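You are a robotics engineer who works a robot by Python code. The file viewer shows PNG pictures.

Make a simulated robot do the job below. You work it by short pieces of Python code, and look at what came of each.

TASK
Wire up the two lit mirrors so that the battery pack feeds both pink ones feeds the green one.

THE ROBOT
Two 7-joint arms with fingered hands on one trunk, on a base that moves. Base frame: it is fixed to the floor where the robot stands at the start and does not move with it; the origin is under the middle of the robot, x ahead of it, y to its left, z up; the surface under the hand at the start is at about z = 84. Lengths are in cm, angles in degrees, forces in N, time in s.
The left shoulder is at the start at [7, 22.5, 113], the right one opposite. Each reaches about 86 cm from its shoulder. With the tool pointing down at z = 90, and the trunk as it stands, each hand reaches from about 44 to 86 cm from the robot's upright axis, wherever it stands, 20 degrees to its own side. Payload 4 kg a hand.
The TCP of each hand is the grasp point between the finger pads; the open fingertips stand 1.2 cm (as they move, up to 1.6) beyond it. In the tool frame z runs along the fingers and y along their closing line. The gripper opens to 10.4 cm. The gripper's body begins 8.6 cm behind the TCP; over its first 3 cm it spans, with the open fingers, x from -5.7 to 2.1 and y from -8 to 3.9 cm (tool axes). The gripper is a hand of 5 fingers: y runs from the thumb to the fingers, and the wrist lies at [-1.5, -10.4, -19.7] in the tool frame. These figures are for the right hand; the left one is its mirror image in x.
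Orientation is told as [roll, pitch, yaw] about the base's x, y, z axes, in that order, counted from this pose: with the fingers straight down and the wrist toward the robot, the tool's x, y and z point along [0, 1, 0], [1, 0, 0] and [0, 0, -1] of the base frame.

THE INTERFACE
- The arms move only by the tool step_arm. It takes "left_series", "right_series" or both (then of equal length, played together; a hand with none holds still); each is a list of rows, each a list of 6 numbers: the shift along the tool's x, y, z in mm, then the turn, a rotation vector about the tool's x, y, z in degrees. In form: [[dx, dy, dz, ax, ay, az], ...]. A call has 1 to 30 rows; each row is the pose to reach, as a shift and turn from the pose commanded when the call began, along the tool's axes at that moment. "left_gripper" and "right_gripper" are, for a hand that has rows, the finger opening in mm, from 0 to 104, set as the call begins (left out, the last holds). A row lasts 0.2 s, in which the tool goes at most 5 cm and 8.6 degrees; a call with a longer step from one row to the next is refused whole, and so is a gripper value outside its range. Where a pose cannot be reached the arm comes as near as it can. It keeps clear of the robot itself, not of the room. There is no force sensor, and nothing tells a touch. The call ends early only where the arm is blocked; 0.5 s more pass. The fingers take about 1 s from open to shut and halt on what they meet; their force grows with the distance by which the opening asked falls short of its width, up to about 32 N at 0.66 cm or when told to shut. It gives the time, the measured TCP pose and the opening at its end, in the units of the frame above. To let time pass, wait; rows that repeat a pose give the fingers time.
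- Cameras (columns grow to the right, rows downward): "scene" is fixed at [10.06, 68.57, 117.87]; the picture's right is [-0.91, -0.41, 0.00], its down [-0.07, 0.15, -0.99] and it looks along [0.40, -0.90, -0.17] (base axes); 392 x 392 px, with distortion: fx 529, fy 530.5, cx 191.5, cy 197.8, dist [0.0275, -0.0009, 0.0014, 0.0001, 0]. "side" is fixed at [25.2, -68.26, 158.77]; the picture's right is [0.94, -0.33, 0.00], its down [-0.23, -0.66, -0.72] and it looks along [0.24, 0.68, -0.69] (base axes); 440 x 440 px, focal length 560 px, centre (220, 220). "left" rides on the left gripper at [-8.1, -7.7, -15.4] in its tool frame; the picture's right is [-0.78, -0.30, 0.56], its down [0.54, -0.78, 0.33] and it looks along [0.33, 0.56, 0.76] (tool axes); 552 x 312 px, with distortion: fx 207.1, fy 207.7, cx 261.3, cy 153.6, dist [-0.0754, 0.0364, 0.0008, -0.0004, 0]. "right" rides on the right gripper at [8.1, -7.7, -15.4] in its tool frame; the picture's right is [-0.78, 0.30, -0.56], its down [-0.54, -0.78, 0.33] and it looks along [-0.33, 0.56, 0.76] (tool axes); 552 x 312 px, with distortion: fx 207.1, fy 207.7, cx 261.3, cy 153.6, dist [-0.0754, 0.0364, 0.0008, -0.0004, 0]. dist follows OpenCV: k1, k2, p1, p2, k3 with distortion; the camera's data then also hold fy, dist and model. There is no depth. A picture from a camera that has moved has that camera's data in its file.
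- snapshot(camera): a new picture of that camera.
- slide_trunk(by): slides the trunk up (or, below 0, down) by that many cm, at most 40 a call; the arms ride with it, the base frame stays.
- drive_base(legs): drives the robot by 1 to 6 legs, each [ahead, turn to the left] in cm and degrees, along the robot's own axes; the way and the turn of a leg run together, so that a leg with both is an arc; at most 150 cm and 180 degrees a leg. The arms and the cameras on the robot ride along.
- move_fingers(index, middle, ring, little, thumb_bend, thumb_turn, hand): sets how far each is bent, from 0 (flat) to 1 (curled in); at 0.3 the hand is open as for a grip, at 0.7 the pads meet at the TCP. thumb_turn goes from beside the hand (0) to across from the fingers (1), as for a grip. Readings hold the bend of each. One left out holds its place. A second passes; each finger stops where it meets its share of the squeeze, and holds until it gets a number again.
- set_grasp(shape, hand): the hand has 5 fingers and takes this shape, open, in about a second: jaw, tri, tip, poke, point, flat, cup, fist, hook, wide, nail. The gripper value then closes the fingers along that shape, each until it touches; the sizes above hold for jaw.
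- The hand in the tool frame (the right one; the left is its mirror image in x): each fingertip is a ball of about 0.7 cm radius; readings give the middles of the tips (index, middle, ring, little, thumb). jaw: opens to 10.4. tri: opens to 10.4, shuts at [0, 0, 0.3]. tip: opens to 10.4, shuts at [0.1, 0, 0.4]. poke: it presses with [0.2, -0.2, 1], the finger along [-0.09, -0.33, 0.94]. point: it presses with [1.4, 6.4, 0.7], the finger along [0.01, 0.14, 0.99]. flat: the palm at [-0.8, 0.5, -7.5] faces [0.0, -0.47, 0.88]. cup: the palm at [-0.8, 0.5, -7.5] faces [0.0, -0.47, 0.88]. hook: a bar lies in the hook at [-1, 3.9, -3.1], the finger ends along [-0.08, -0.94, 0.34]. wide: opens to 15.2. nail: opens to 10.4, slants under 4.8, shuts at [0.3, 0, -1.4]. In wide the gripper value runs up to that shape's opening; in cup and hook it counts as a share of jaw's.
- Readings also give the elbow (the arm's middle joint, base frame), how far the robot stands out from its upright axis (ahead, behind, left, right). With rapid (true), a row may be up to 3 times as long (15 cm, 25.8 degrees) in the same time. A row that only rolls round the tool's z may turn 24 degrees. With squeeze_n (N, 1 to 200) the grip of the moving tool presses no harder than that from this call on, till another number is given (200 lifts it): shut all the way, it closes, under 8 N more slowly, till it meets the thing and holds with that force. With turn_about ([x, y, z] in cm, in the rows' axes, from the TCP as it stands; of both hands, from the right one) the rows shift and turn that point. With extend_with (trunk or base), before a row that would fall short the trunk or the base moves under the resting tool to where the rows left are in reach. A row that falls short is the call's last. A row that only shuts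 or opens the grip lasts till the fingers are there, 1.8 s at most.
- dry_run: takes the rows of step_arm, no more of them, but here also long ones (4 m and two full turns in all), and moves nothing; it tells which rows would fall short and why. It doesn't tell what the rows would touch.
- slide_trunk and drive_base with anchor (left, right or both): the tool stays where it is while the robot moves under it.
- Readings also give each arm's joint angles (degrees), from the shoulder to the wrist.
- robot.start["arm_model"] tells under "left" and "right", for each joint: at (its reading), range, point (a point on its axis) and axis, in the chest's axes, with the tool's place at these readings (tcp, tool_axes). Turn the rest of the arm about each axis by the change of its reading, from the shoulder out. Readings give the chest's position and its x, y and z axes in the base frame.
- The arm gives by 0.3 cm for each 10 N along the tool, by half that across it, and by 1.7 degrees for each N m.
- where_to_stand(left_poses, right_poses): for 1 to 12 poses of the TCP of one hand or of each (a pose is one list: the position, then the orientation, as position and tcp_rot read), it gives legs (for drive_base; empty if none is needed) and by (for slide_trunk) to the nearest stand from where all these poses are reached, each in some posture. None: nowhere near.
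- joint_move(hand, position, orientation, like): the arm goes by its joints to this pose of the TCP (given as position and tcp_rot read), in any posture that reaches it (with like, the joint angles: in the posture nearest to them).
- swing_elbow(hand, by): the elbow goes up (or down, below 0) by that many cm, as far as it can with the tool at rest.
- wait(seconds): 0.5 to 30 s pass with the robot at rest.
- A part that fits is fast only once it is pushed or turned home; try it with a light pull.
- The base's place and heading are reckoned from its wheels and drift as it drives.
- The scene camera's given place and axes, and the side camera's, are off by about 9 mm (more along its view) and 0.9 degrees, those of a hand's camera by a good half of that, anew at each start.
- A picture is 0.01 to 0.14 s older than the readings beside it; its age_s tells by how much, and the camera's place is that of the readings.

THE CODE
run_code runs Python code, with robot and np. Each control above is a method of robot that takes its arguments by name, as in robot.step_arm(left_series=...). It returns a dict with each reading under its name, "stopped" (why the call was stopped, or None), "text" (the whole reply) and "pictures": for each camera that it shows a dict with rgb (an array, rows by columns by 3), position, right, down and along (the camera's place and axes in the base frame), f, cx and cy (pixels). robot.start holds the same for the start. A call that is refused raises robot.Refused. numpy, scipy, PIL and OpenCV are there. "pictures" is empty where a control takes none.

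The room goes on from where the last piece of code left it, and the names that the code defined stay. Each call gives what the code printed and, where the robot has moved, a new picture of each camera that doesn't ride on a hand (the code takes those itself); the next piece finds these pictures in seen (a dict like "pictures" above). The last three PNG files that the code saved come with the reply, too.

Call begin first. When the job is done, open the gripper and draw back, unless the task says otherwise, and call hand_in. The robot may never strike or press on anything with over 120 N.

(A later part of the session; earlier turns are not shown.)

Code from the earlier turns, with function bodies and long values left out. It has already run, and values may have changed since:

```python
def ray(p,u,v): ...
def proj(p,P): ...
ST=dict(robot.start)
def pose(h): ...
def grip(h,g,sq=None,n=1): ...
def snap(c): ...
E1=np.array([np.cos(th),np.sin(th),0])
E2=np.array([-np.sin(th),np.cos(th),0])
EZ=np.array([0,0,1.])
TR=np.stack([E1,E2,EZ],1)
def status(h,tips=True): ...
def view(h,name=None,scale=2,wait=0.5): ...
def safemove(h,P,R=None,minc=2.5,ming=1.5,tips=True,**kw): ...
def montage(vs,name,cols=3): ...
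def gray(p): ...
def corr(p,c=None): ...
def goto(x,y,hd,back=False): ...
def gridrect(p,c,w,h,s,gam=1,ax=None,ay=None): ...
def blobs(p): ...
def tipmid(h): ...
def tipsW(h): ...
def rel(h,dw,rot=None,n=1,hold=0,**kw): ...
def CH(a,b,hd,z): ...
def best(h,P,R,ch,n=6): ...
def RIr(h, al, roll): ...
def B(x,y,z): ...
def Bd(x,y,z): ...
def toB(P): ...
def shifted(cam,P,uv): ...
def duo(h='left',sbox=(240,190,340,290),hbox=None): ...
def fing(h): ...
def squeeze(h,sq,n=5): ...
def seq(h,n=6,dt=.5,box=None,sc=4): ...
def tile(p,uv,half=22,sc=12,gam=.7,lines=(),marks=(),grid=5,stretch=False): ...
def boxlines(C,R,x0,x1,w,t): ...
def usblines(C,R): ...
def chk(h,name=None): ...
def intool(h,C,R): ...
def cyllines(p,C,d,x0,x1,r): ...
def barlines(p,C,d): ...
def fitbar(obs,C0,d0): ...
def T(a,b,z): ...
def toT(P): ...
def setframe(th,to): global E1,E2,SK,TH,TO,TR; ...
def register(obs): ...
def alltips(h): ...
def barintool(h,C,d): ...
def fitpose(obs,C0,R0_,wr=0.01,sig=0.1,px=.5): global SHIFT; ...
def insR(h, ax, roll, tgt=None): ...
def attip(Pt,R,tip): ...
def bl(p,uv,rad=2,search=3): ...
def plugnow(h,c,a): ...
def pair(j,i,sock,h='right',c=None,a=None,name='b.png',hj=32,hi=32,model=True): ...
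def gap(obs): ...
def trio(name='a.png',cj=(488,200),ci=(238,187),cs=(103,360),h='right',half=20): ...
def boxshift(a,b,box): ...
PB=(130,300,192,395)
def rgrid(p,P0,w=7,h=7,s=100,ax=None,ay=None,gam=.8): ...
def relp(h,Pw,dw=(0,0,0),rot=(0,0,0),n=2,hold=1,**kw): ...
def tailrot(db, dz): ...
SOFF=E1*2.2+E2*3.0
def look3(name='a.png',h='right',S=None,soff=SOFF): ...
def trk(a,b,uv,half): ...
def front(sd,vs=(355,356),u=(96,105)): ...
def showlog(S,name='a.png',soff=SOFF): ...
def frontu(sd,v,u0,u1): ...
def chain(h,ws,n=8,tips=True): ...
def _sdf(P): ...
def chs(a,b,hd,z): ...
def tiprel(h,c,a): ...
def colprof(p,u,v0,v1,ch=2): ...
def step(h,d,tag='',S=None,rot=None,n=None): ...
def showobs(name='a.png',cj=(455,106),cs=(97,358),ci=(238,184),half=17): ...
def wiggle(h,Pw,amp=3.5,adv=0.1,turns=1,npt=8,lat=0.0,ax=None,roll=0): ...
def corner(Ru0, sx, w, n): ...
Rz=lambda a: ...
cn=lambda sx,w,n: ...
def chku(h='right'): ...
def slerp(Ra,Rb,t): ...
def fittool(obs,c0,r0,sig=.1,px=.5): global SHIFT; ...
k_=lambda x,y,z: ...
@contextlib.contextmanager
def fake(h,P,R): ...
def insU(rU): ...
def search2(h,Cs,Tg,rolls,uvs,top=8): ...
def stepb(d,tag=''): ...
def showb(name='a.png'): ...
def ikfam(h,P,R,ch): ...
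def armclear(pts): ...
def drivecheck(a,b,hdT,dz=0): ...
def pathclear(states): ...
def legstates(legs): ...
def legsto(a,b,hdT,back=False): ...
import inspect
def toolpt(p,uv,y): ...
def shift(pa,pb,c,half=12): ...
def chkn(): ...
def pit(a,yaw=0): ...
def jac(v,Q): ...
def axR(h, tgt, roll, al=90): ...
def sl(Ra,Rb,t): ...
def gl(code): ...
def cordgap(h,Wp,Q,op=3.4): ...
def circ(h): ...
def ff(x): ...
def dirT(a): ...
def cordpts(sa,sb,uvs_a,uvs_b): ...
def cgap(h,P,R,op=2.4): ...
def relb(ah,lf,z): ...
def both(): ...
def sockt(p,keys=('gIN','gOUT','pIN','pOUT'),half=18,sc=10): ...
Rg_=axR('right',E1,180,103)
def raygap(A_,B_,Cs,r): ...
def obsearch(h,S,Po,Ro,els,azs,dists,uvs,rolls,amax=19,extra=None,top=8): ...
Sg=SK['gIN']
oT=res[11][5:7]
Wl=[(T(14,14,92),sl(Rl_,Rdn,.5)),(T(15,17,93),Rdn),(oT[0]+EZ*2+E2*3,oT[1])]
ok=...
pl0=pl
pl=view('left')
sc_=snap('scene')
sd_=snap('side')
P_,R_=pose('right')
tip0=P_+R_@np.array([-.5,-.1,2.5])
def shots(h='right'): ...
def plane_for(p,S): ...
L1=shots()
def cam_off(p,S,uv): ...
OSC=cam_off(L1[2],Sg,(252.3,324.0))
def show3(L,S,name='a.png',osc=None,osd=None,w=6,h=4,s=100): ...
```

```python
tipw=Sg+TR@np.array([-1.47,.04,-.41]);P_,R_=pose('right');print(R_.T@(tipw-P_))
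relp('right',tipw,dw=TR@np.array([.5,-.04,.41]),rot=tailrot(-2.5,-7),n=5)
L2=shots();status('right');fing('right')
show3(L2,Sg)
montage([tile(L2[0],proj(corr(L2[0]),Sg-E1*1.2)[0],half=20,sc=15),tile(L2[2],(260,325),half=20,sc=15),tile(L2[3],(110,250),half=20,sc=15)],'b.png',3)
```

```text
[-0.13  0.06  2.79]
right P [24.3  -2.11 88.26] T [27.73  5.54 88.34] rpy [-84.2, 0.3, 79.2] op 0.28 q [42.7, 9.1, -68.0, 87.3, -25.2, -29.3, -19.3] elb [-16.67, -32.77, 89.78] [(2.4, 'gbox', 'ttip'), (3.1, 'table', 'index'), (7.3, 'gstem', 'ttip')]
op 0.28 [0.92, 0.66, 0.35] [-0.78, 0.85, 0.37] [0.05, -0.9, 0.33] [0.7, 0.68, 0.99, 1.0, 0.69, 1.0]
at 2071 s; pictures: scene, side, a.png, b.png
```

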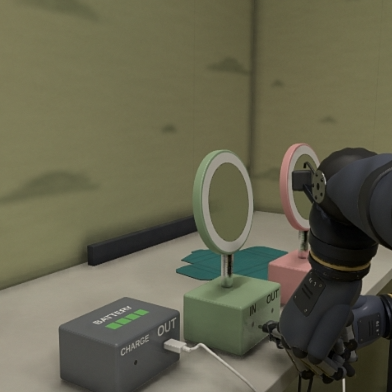

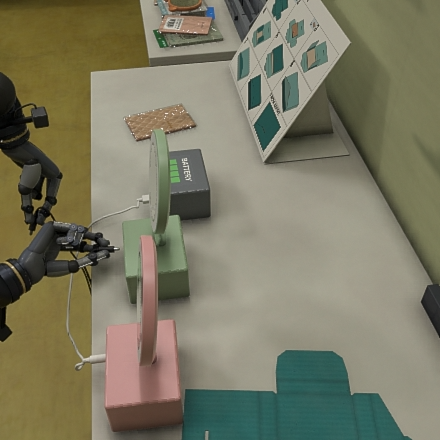

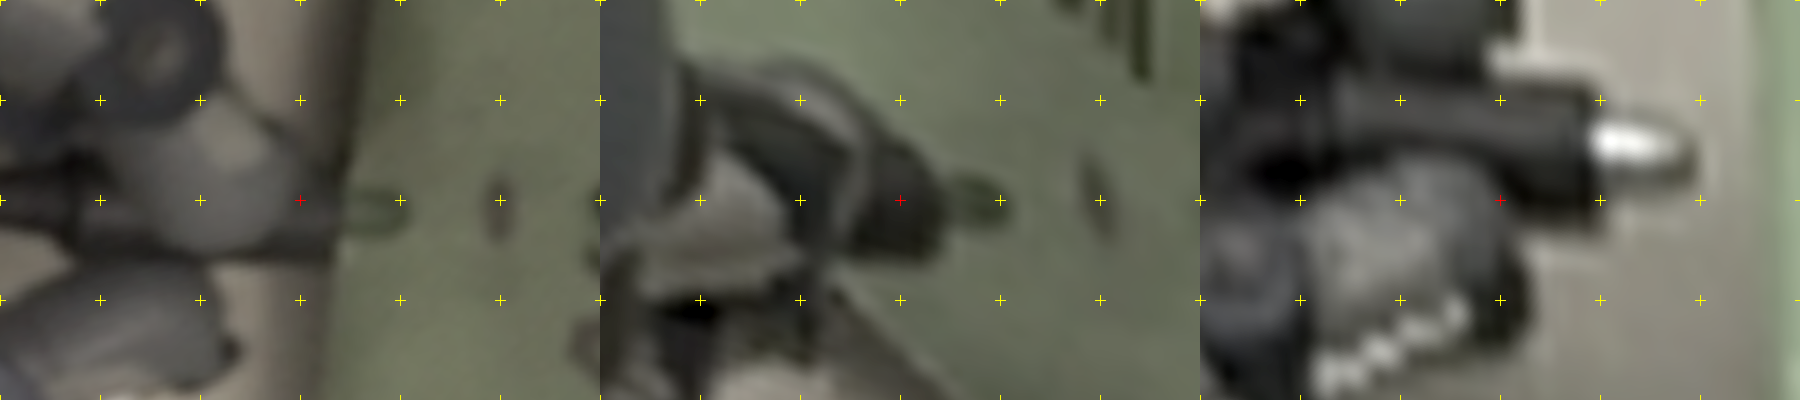

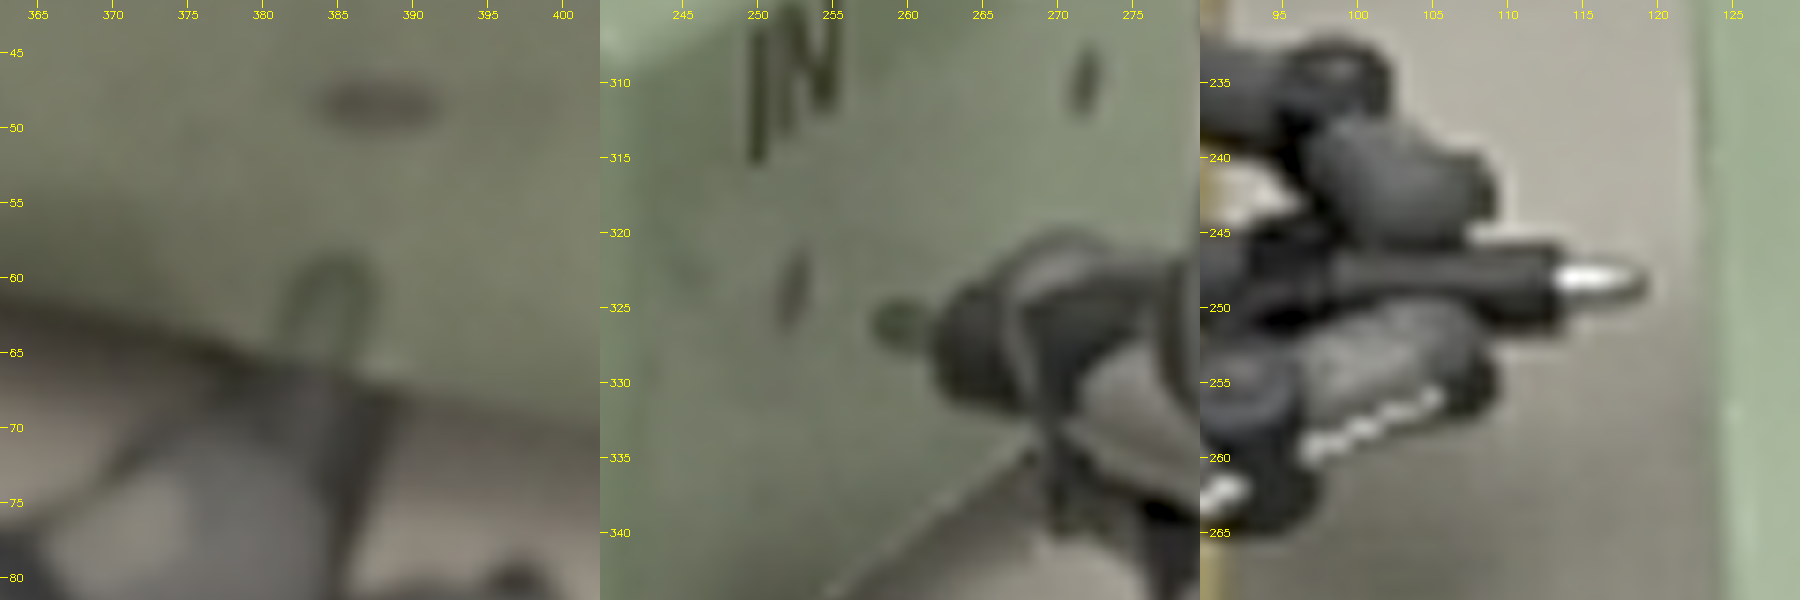

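```python
tipw=Sg+TR@np.array([-.95,-.05,-.07])
relp('right',tipw,dw=TR@np.array([.65,.05,.06]),rot=tailrot(-1,-2.5),n=4)
L3=shots();status('right');fing('right')
show3(L3,Sg)
GB=[(140,262),(170,285)]
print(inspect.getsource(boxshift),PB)
```

```text
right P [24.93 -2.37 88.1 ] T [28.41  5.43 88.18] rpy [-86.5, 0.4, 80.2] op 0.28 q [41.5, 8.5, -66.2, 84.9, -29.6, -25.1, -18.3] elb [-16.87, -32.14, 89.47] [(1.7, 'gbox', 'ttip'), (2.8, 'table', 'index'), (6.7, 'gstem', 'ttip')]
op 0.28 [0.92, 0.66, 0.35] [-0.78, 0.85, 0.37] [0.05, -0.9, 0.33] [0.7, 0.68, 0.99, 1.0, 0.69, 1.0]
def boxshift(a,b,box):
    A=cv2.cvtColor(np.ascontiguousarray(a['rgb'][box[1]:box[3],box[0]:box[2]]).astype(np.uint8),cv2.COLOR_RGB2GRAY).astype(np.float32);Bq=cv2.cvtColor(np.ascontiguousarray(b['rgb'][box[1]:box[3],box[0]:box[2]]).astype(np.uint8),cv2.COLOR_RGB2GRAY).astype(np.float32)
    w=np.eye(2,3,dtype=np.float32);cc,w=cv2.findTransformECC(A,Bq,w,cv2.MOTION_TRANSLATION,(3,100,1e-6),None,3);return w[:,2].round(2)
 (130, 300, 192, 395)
at 2072 s; pictures: scene, side, a.png
```

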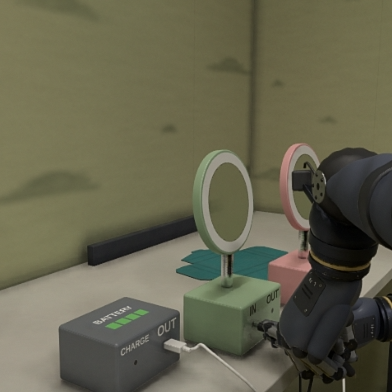

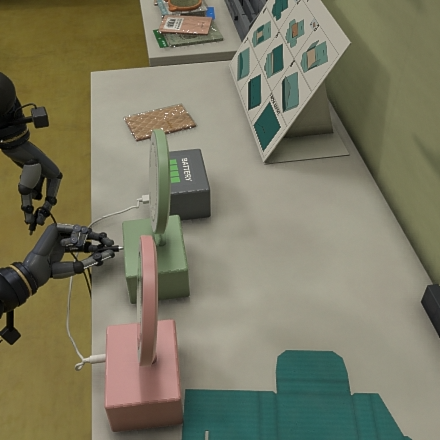

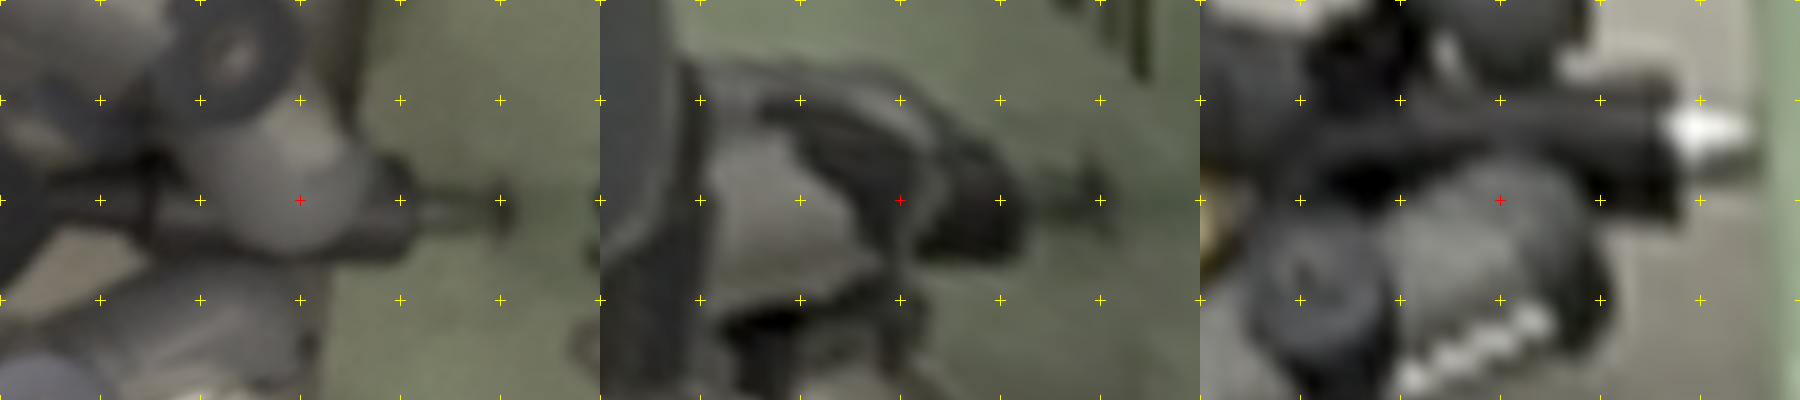

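```python
SC1=L3[2];GB=(178,285,243,362);LG=[L3]
def rep(L,ref,h='right'):
    print('tcp',toT(pose(h)[0]),'box',boxshift(SC1,L[2],GB),'tips',np.array(ST[h+'_fingertips'])[[0,1,4]].ravel())
def push(dw,h='right',n=3):
    rel(h,dw,n=n,hold=1);L=shots(h);LG.append(L);rep(L,LG[0],h)
def showG(S,name='a.png',last=4,osc=None,osd=None):
    osc=OSC if osc is None else osc;osd=SOFF if osd is None else osd;Ls=LG[-last:]
    montage([rgrid(L[0],S-E1*1.5,5,3,90,ax=E1,ay=plane_for(L[0],S),gam=.65) for L in Ls]+[rgrid(L[2],S+osc-E1*1.5,5,3,90,ax=E1,ay=-EZ,gam=.65) for L in Ls]+[rgrid(L[3],S+osd-E1*1.5,5,3,90) for L in Ls],name,len(Ls))
push(E1*.3+EZ*.03);push(E1*.25)
showG(Sg)
```

```text
tcp [28.51  5.45 88.19] box [-0.    0.02] tips [ 0.92  0.66  0.35 -0.78  0.85  0.37  0.05 -0.9   0.33]
tcp [28.66  5.46 88.25] box [-0.03  0.03] tips [ 0.92  0.66  0.35 -0.78  0.85  0.37  0.05 -0.9   0.33]
at 2075 s; pictures: scene, side, a.png
```

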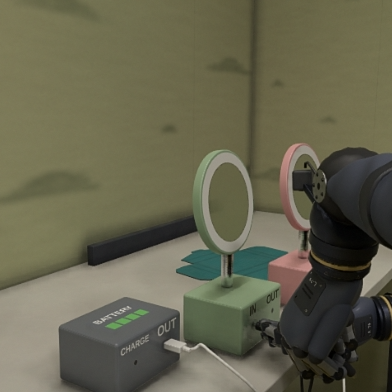

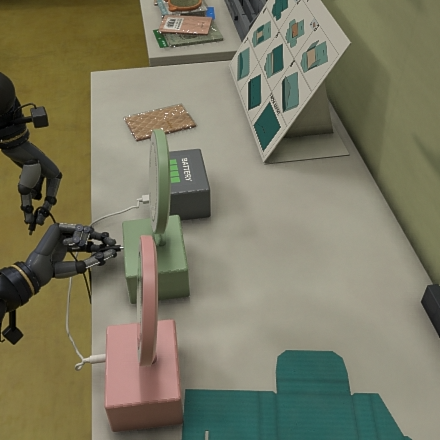

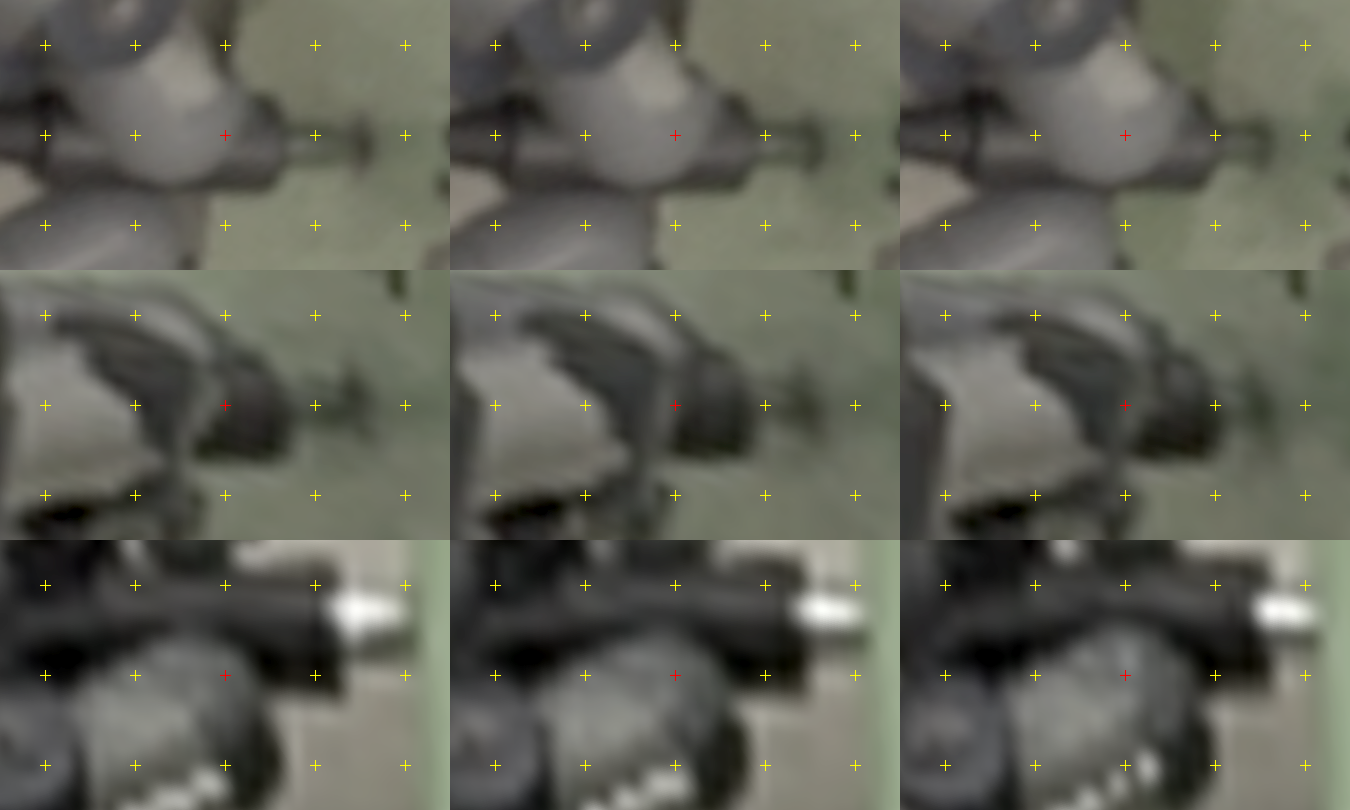

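```python
def wig(S,amp=3,adv=.1,h='right',turns=2):
    wiggle(h,S,amp,adv,turns=turns,npt=10);L=shots(h);LG.append(L);rep(L,LG[0],h)
wig(Sg,3,.1);wig(Sg,3,.1)
showG(Sg,last=3)
```

```text
tcp [28.85  5.52 88.25] box [-0.05  0.05] tips [ 0.92  0.66  0.35 -0.78  0.85  0.37  0.05 -0.9   0.33]
tcp [29.02  5.37 88.24] box [-0.04  0.06] tips [ 0.92  0.66  0.35 -0.78  0.85  0.37  0.05 -0.9   0.33]
at 2085 s; pictures: scene, side, a.png
```

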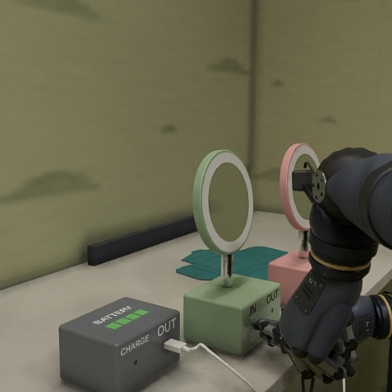

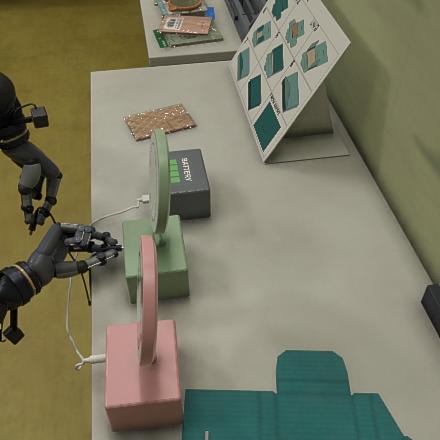

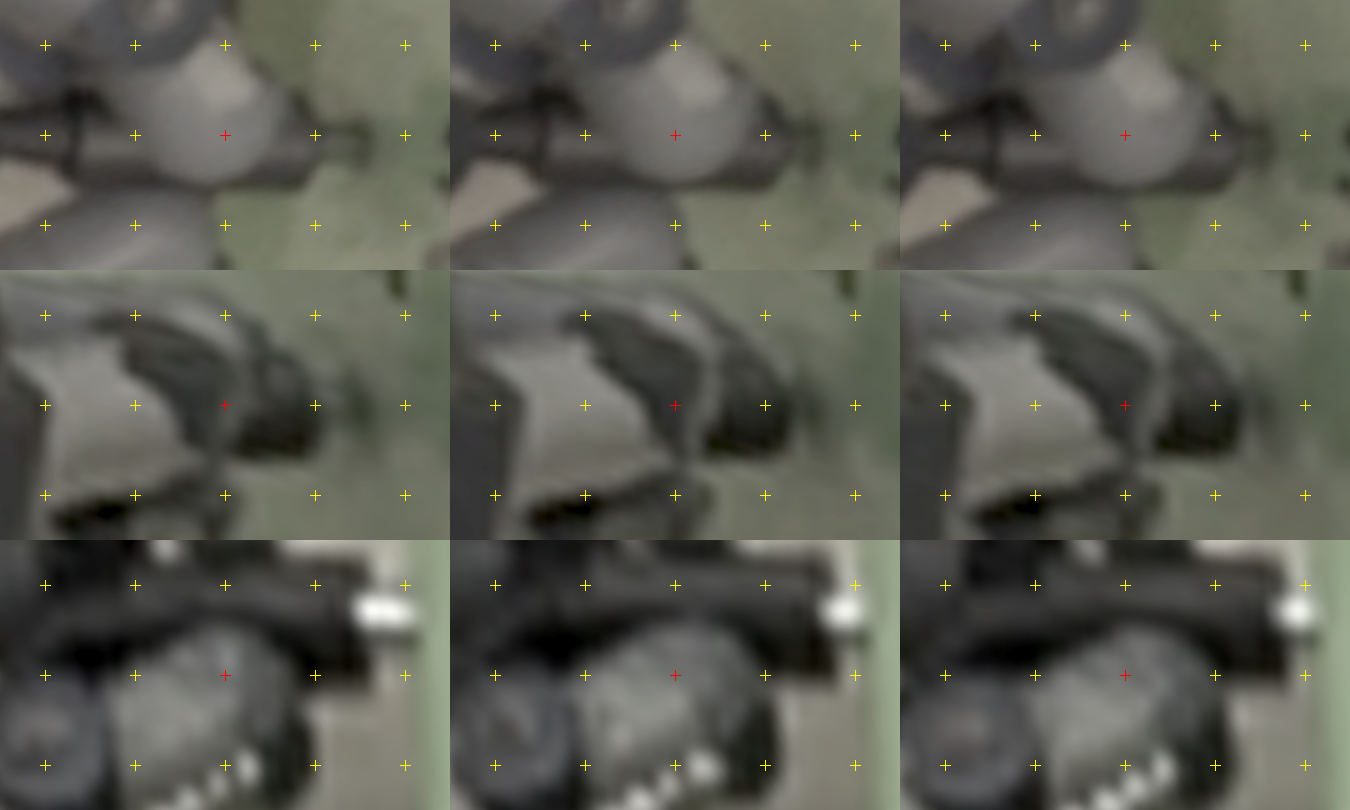

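```python
wig(Sg,3,.12);wig(Sg,3,.12);wig(Sg,3,.1)
showG(Sg,last=4)
```

```text
tcp [29.11  5.4  88.23] box [-0.06  0.06] tips [ 0.92  0.66  0.35 -0.78  0.85  0.37  0.05 -0.9   0.33]
tcp [29.16  5.51 88.23] box [-0.04  0.05] tips [ 0.92  0.66  0.35 -0.78  0.85  0.37  0.05 -0.9   0.33]
tcp [29.29  5.5  88.27] box [-0.05  0.03] tips [ 0.92  0.66  0.35 -0.78  0.85  0.37  0.05 -0.9   0.33]
at 2100 s; pictures: scene, side, a.png
```

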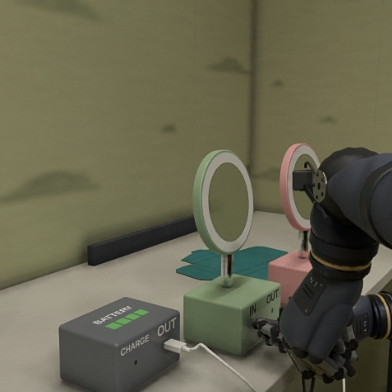

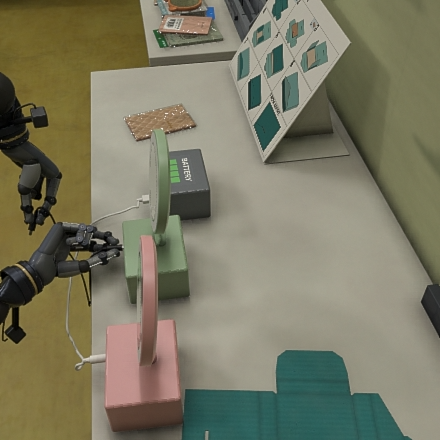

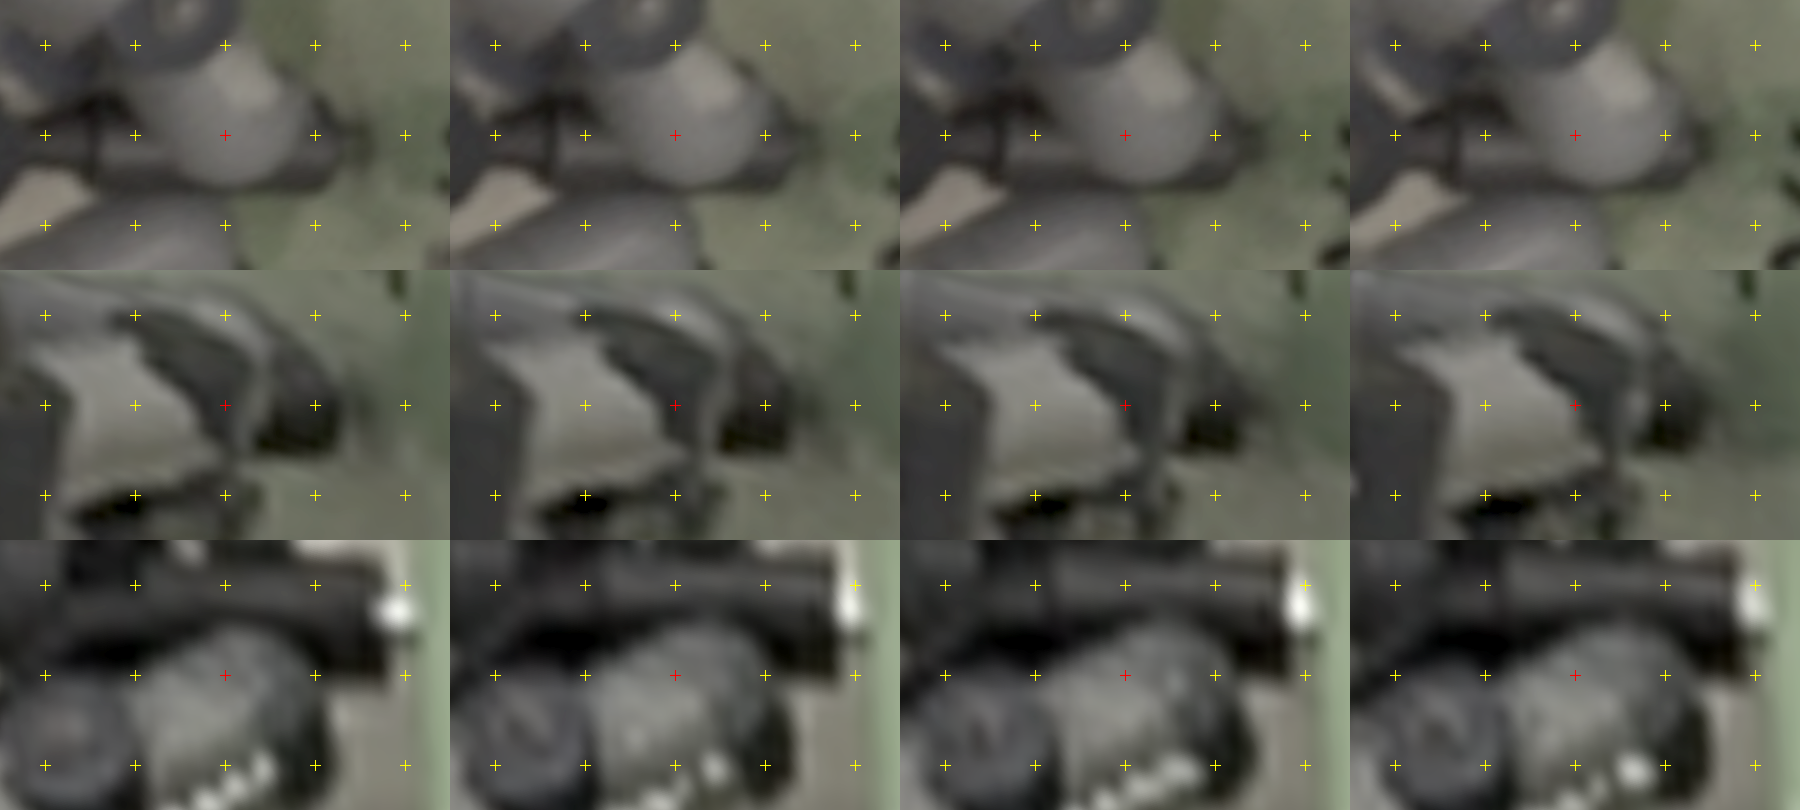

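```python
push(-EZ*.1-E2*.04-E1*.08,n=2)
squeeze('right',6,n=4);L=shots();LG.append(L);rep(L,0);circ('right')
wig(Sg,2,.15);circ('right')
showG(Sg,last=4)
```

```text
tcp [29.26  5.46 88.22] box [-0.05  0.03] tips [ 0.92  0.66  0.35 -0.78  0.85  0.37  0.05 -0.9   0.33]
tcp [29.28  5.48 88.35] box [-0.07  0.05] tips [ 0.84  0.63  0.36 -0.94  0.91  0.32 -0.03 -0.91  0.21]
circ [-0.14  0.17] 1.09
tcp [29.39  5.52 88.23] box [-0.08  0.04] tips [ 0.91  0.49  0.25 -0.72  0.84  0.32  0.01 -0.93  0.3 ]
circ [-0.03  0.09] 1.02
at 2108 s; pictures: scene, side, a.png
```

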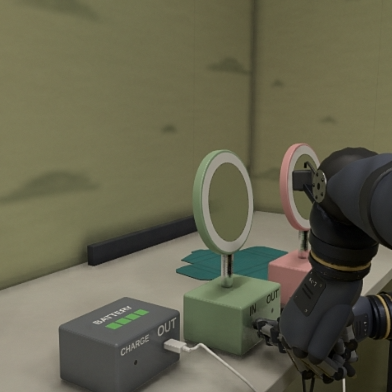

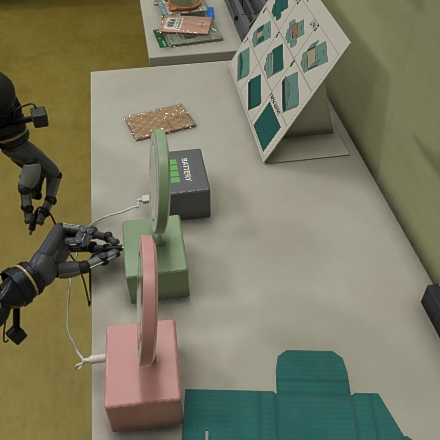

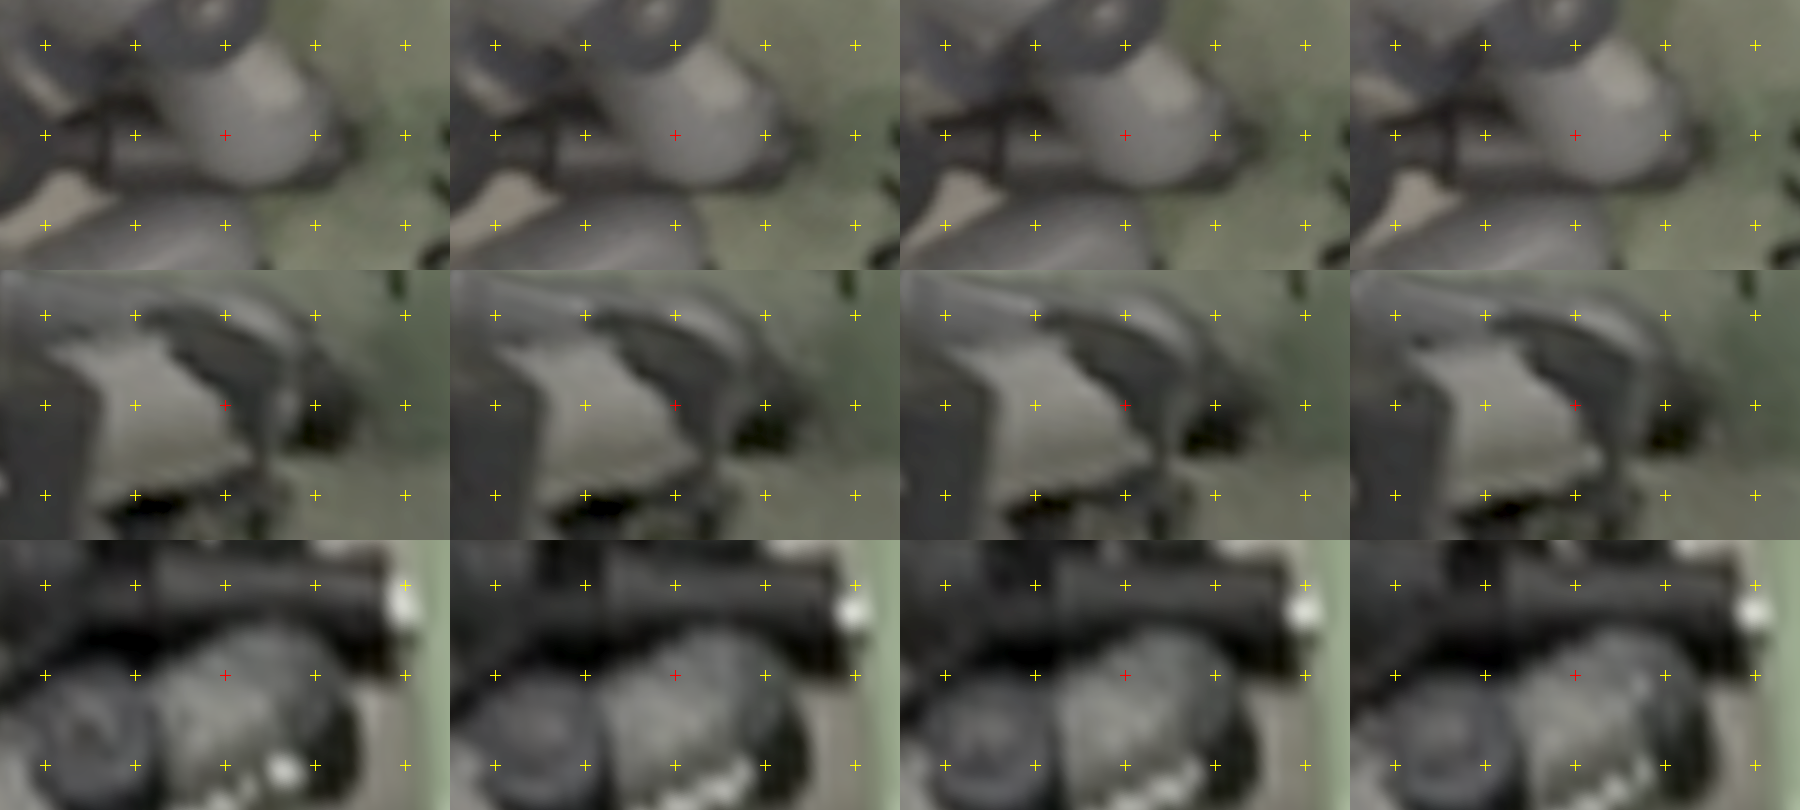

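```python
wig(Sg+E1*2.5,3,.05);circ('right');wig(Sg+E1*2.5,3,.1);circ('right')
showG(Sg,last=3)
```

```text
tcp [29.35  5.37 88.11] box [-0.05 -0.01] tips [ 0.91  0.49  0.25 -0.82  0.99  0.46  0.11 -0.73  0.27]
circ [-0.09  0.27] 1.02
tcp [29.47  5.46 88.14] box [-0.06 -0.03] tips [ 0.8   0.62  0.4  -0.89  1.03  0.4   0.01 -0.93  0.18]
circ [-0.21  0.16] 1.11
at 2119 s; pictures: scene, side, a.png
```

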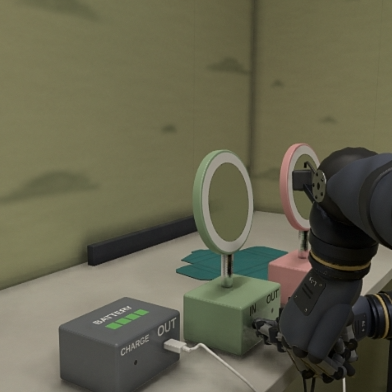

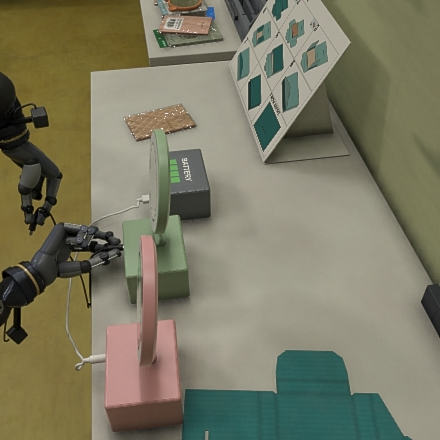

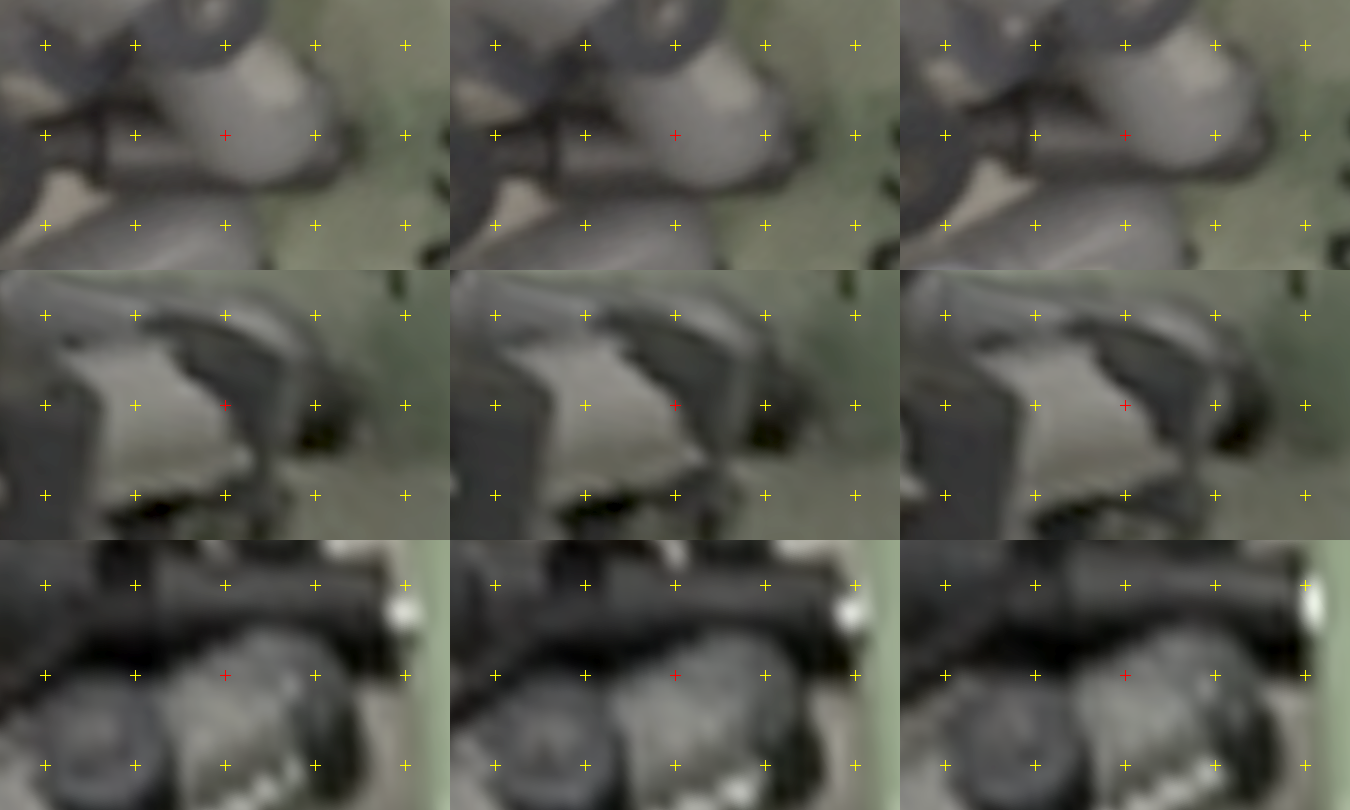

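```python
wig(Sg+E1*2.5,3,.13);circ('right');wig(Sg+E1*2.5,3,.1);circ('right')
showG(Sg,last=3)
```

```text
tcp [29.73  5.45 88.17] box [-0.09  0.01] tips [ 0.8   0.62  0.4  -0.89  1.03  0.4   0.01 -0.93  0.18]
circ [-0.21  0.16] 1.11
tcp [29.79  5.43 88.16] box [-0.07  0.03] tips [ 0.83  0.47  0.42 -0.82  1.04  0.43 -0.01 -0.86  0.25]
circ [-0.19  0.19] 1.06
at 2129 s; pictures: scene, side, a.png
```

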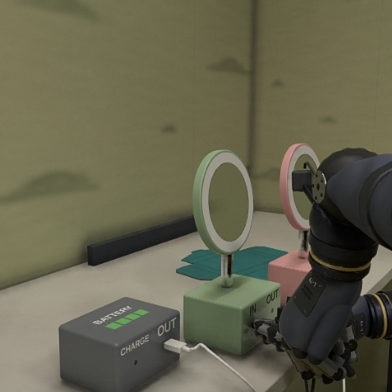

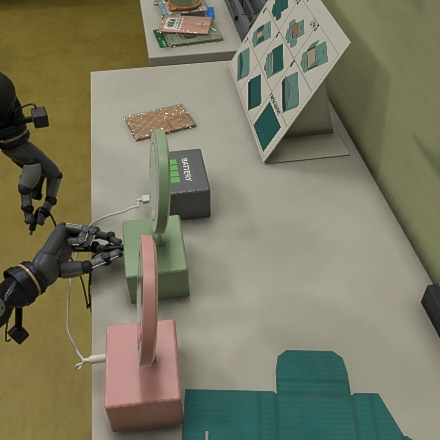

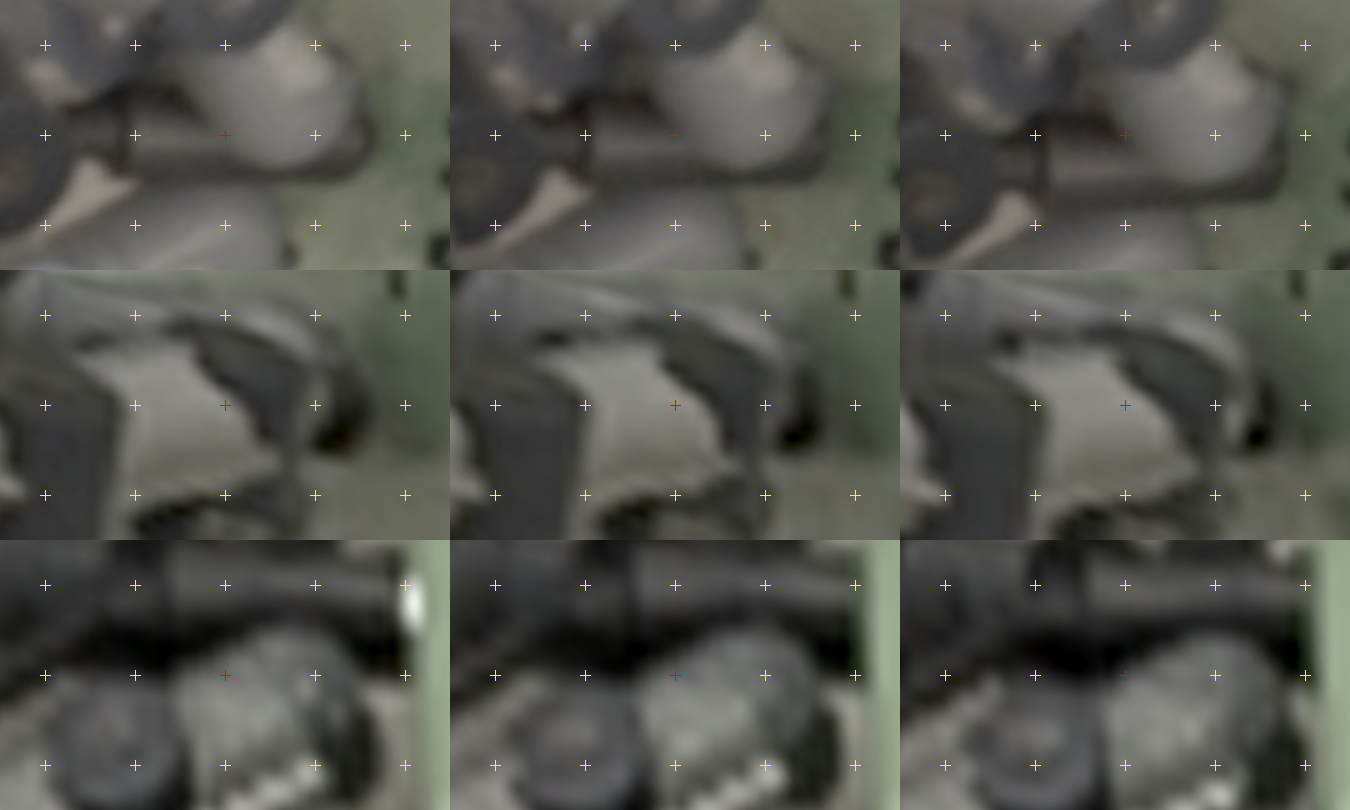

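```python
rel('right',-E1*.17,n=2,hold=1)
grip('right',9,6,n=3);grip('right',16,6,n=2)
push(-E1*.8,n=4);fing('right')
L=LG[-1];print(toT(L[0]['P']))
montage([tile(L[0],proj(corr(L[0]),Sg-E1*1.2)[0],half=24,sc=13,lines=barlines(L[0],Sg-E1*1.3,E1)),tile(L[2],(260,325),half=24,sc=13),tile(L[3],(112,250),half=24,sc=13)],'b.png',3)
showG(Sg,last=2)
```

```text
tcp [28.87  5.37 87.94] box [-0.06  0.04] tips [ 0.88  1.54  0.39 -0.78  1.46  0.37  0.11 -1.64  0.31]
op 1.74 [0.88, 1.54, 0.39] [-0.78, 1.46, 0.37] [0.11, -1.64, 0.31] [0.64, 0.63, 0.95, 0.96, 0.63, 1.0]
[16.07 13.39 90.19]
at 2134 s; pictures: scene, side, b.png, a.png
```

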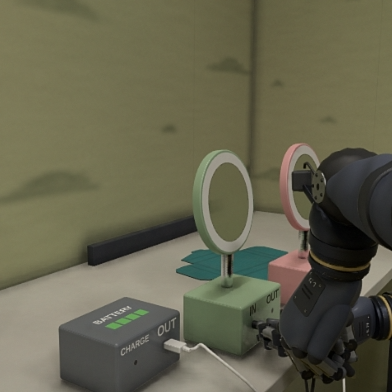

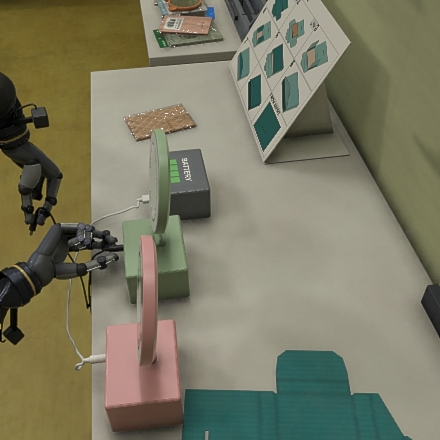

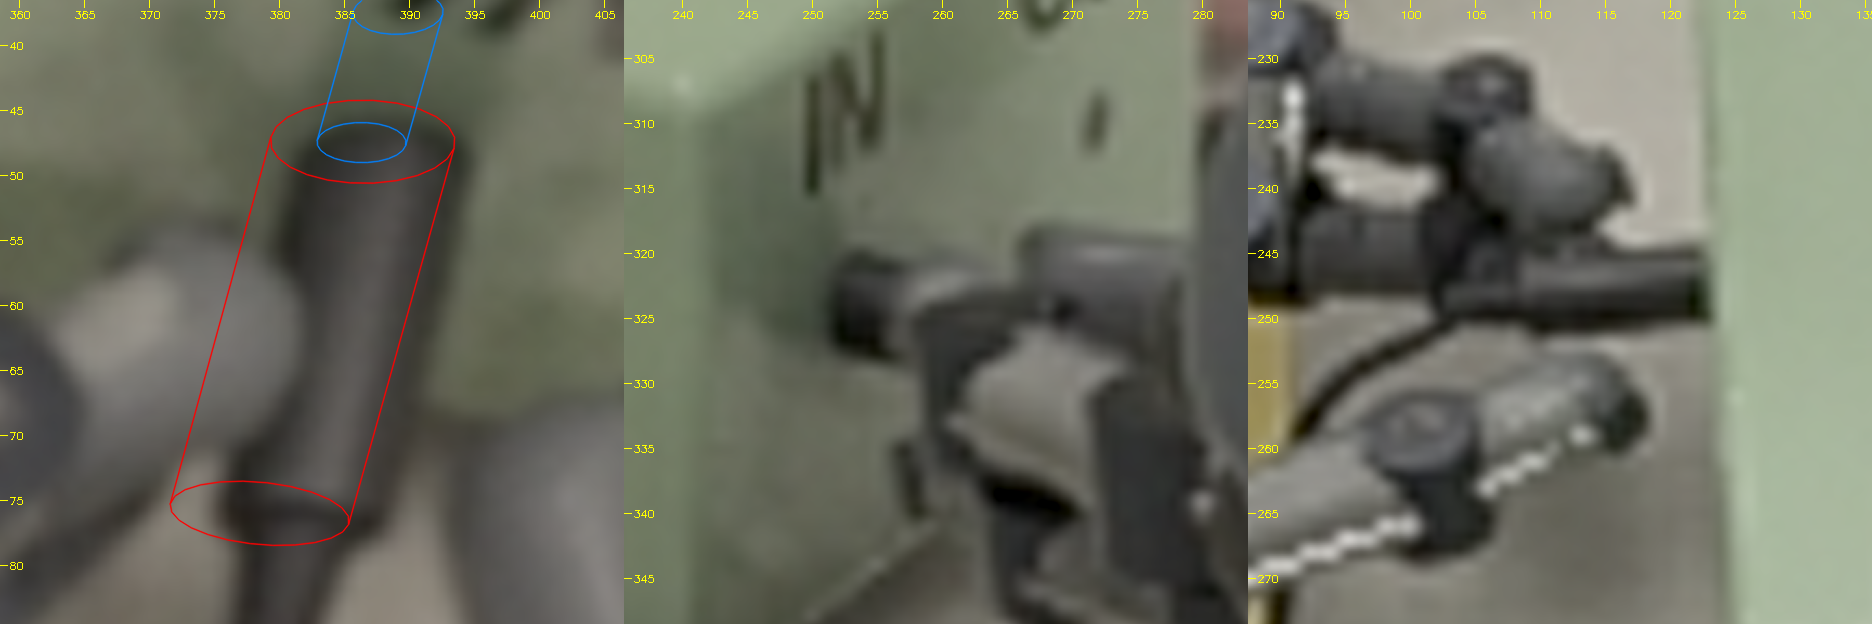

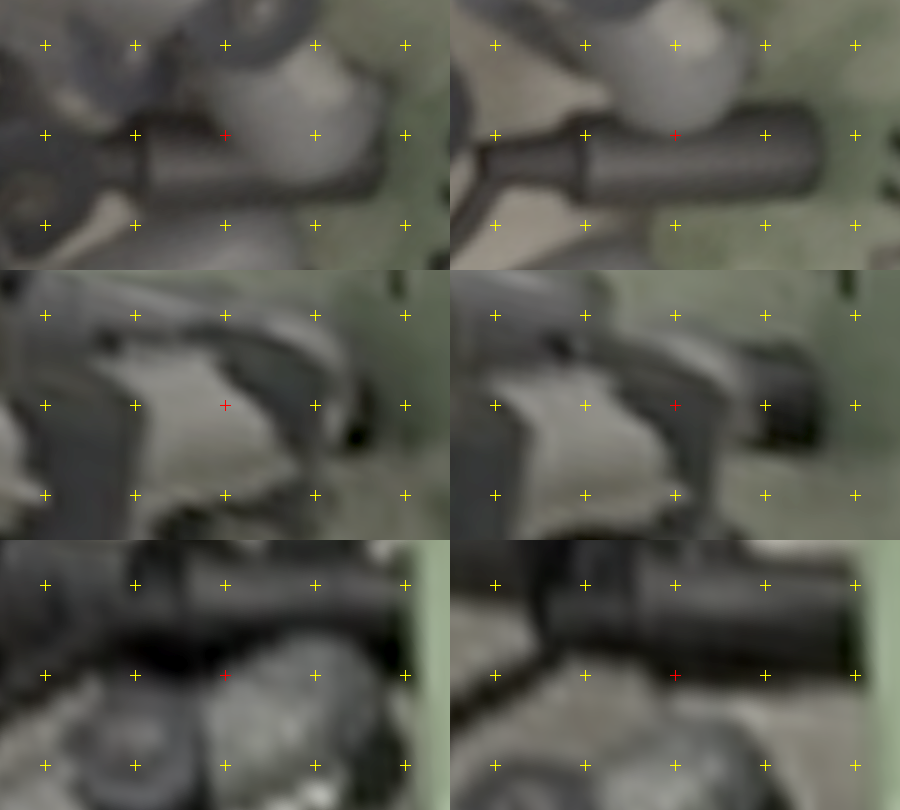

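```python
rel('right',EZ*.2+E2*.04+E1*.1,n=2,hold=1)
grip('right',0,5,n=7);L=shots();LG.append(L);rep(L,0);circ('right')
wig(Sg+E1*2.5,2.6,.22);circ('right');wig(Sg+E1*2.5,2.6,.12);circ('right')
showG(Sg,last=4)
def raw3(Ls,name='b.png',c0=(385,60),c2=(258,324),c3=(114,249)):
    montage([tile(L[0],c0,half=20,sc=11,stretch=True) for L in Ls]+[tile(L[2],c2,half=11,sc=20,stretch=True) for L in Ls],name,len(Ls))
raw3([L2]+LG[-3:])
```

```text
tcp [29.    5.5  88.35] box [-0.05  0.05] tips [ 0.88  1.09  0.55 -0.88  0.47  0.3  -0.04 -0.89  0.29]
circ [0.2 0.2] 1.12
tcp [29.04  5.48 88.37] box [-0.08  0.02] tips [ 0.88  1.09  0.55 -0.84  0.48  0.22 -0.04 -0.89  0.29]
circ [0.23 0.19] 1.11
tcp [29.21  5.38 88.38] box [-0.06  0.03] tips [ 0.83  1.09  0.52 -0.95  0.35  0.23 -0.02 -0.75  0.36]
circ [0.11 0.31] 1.06
at 2148 s; pictures: scene, side, a.png, b.png
```

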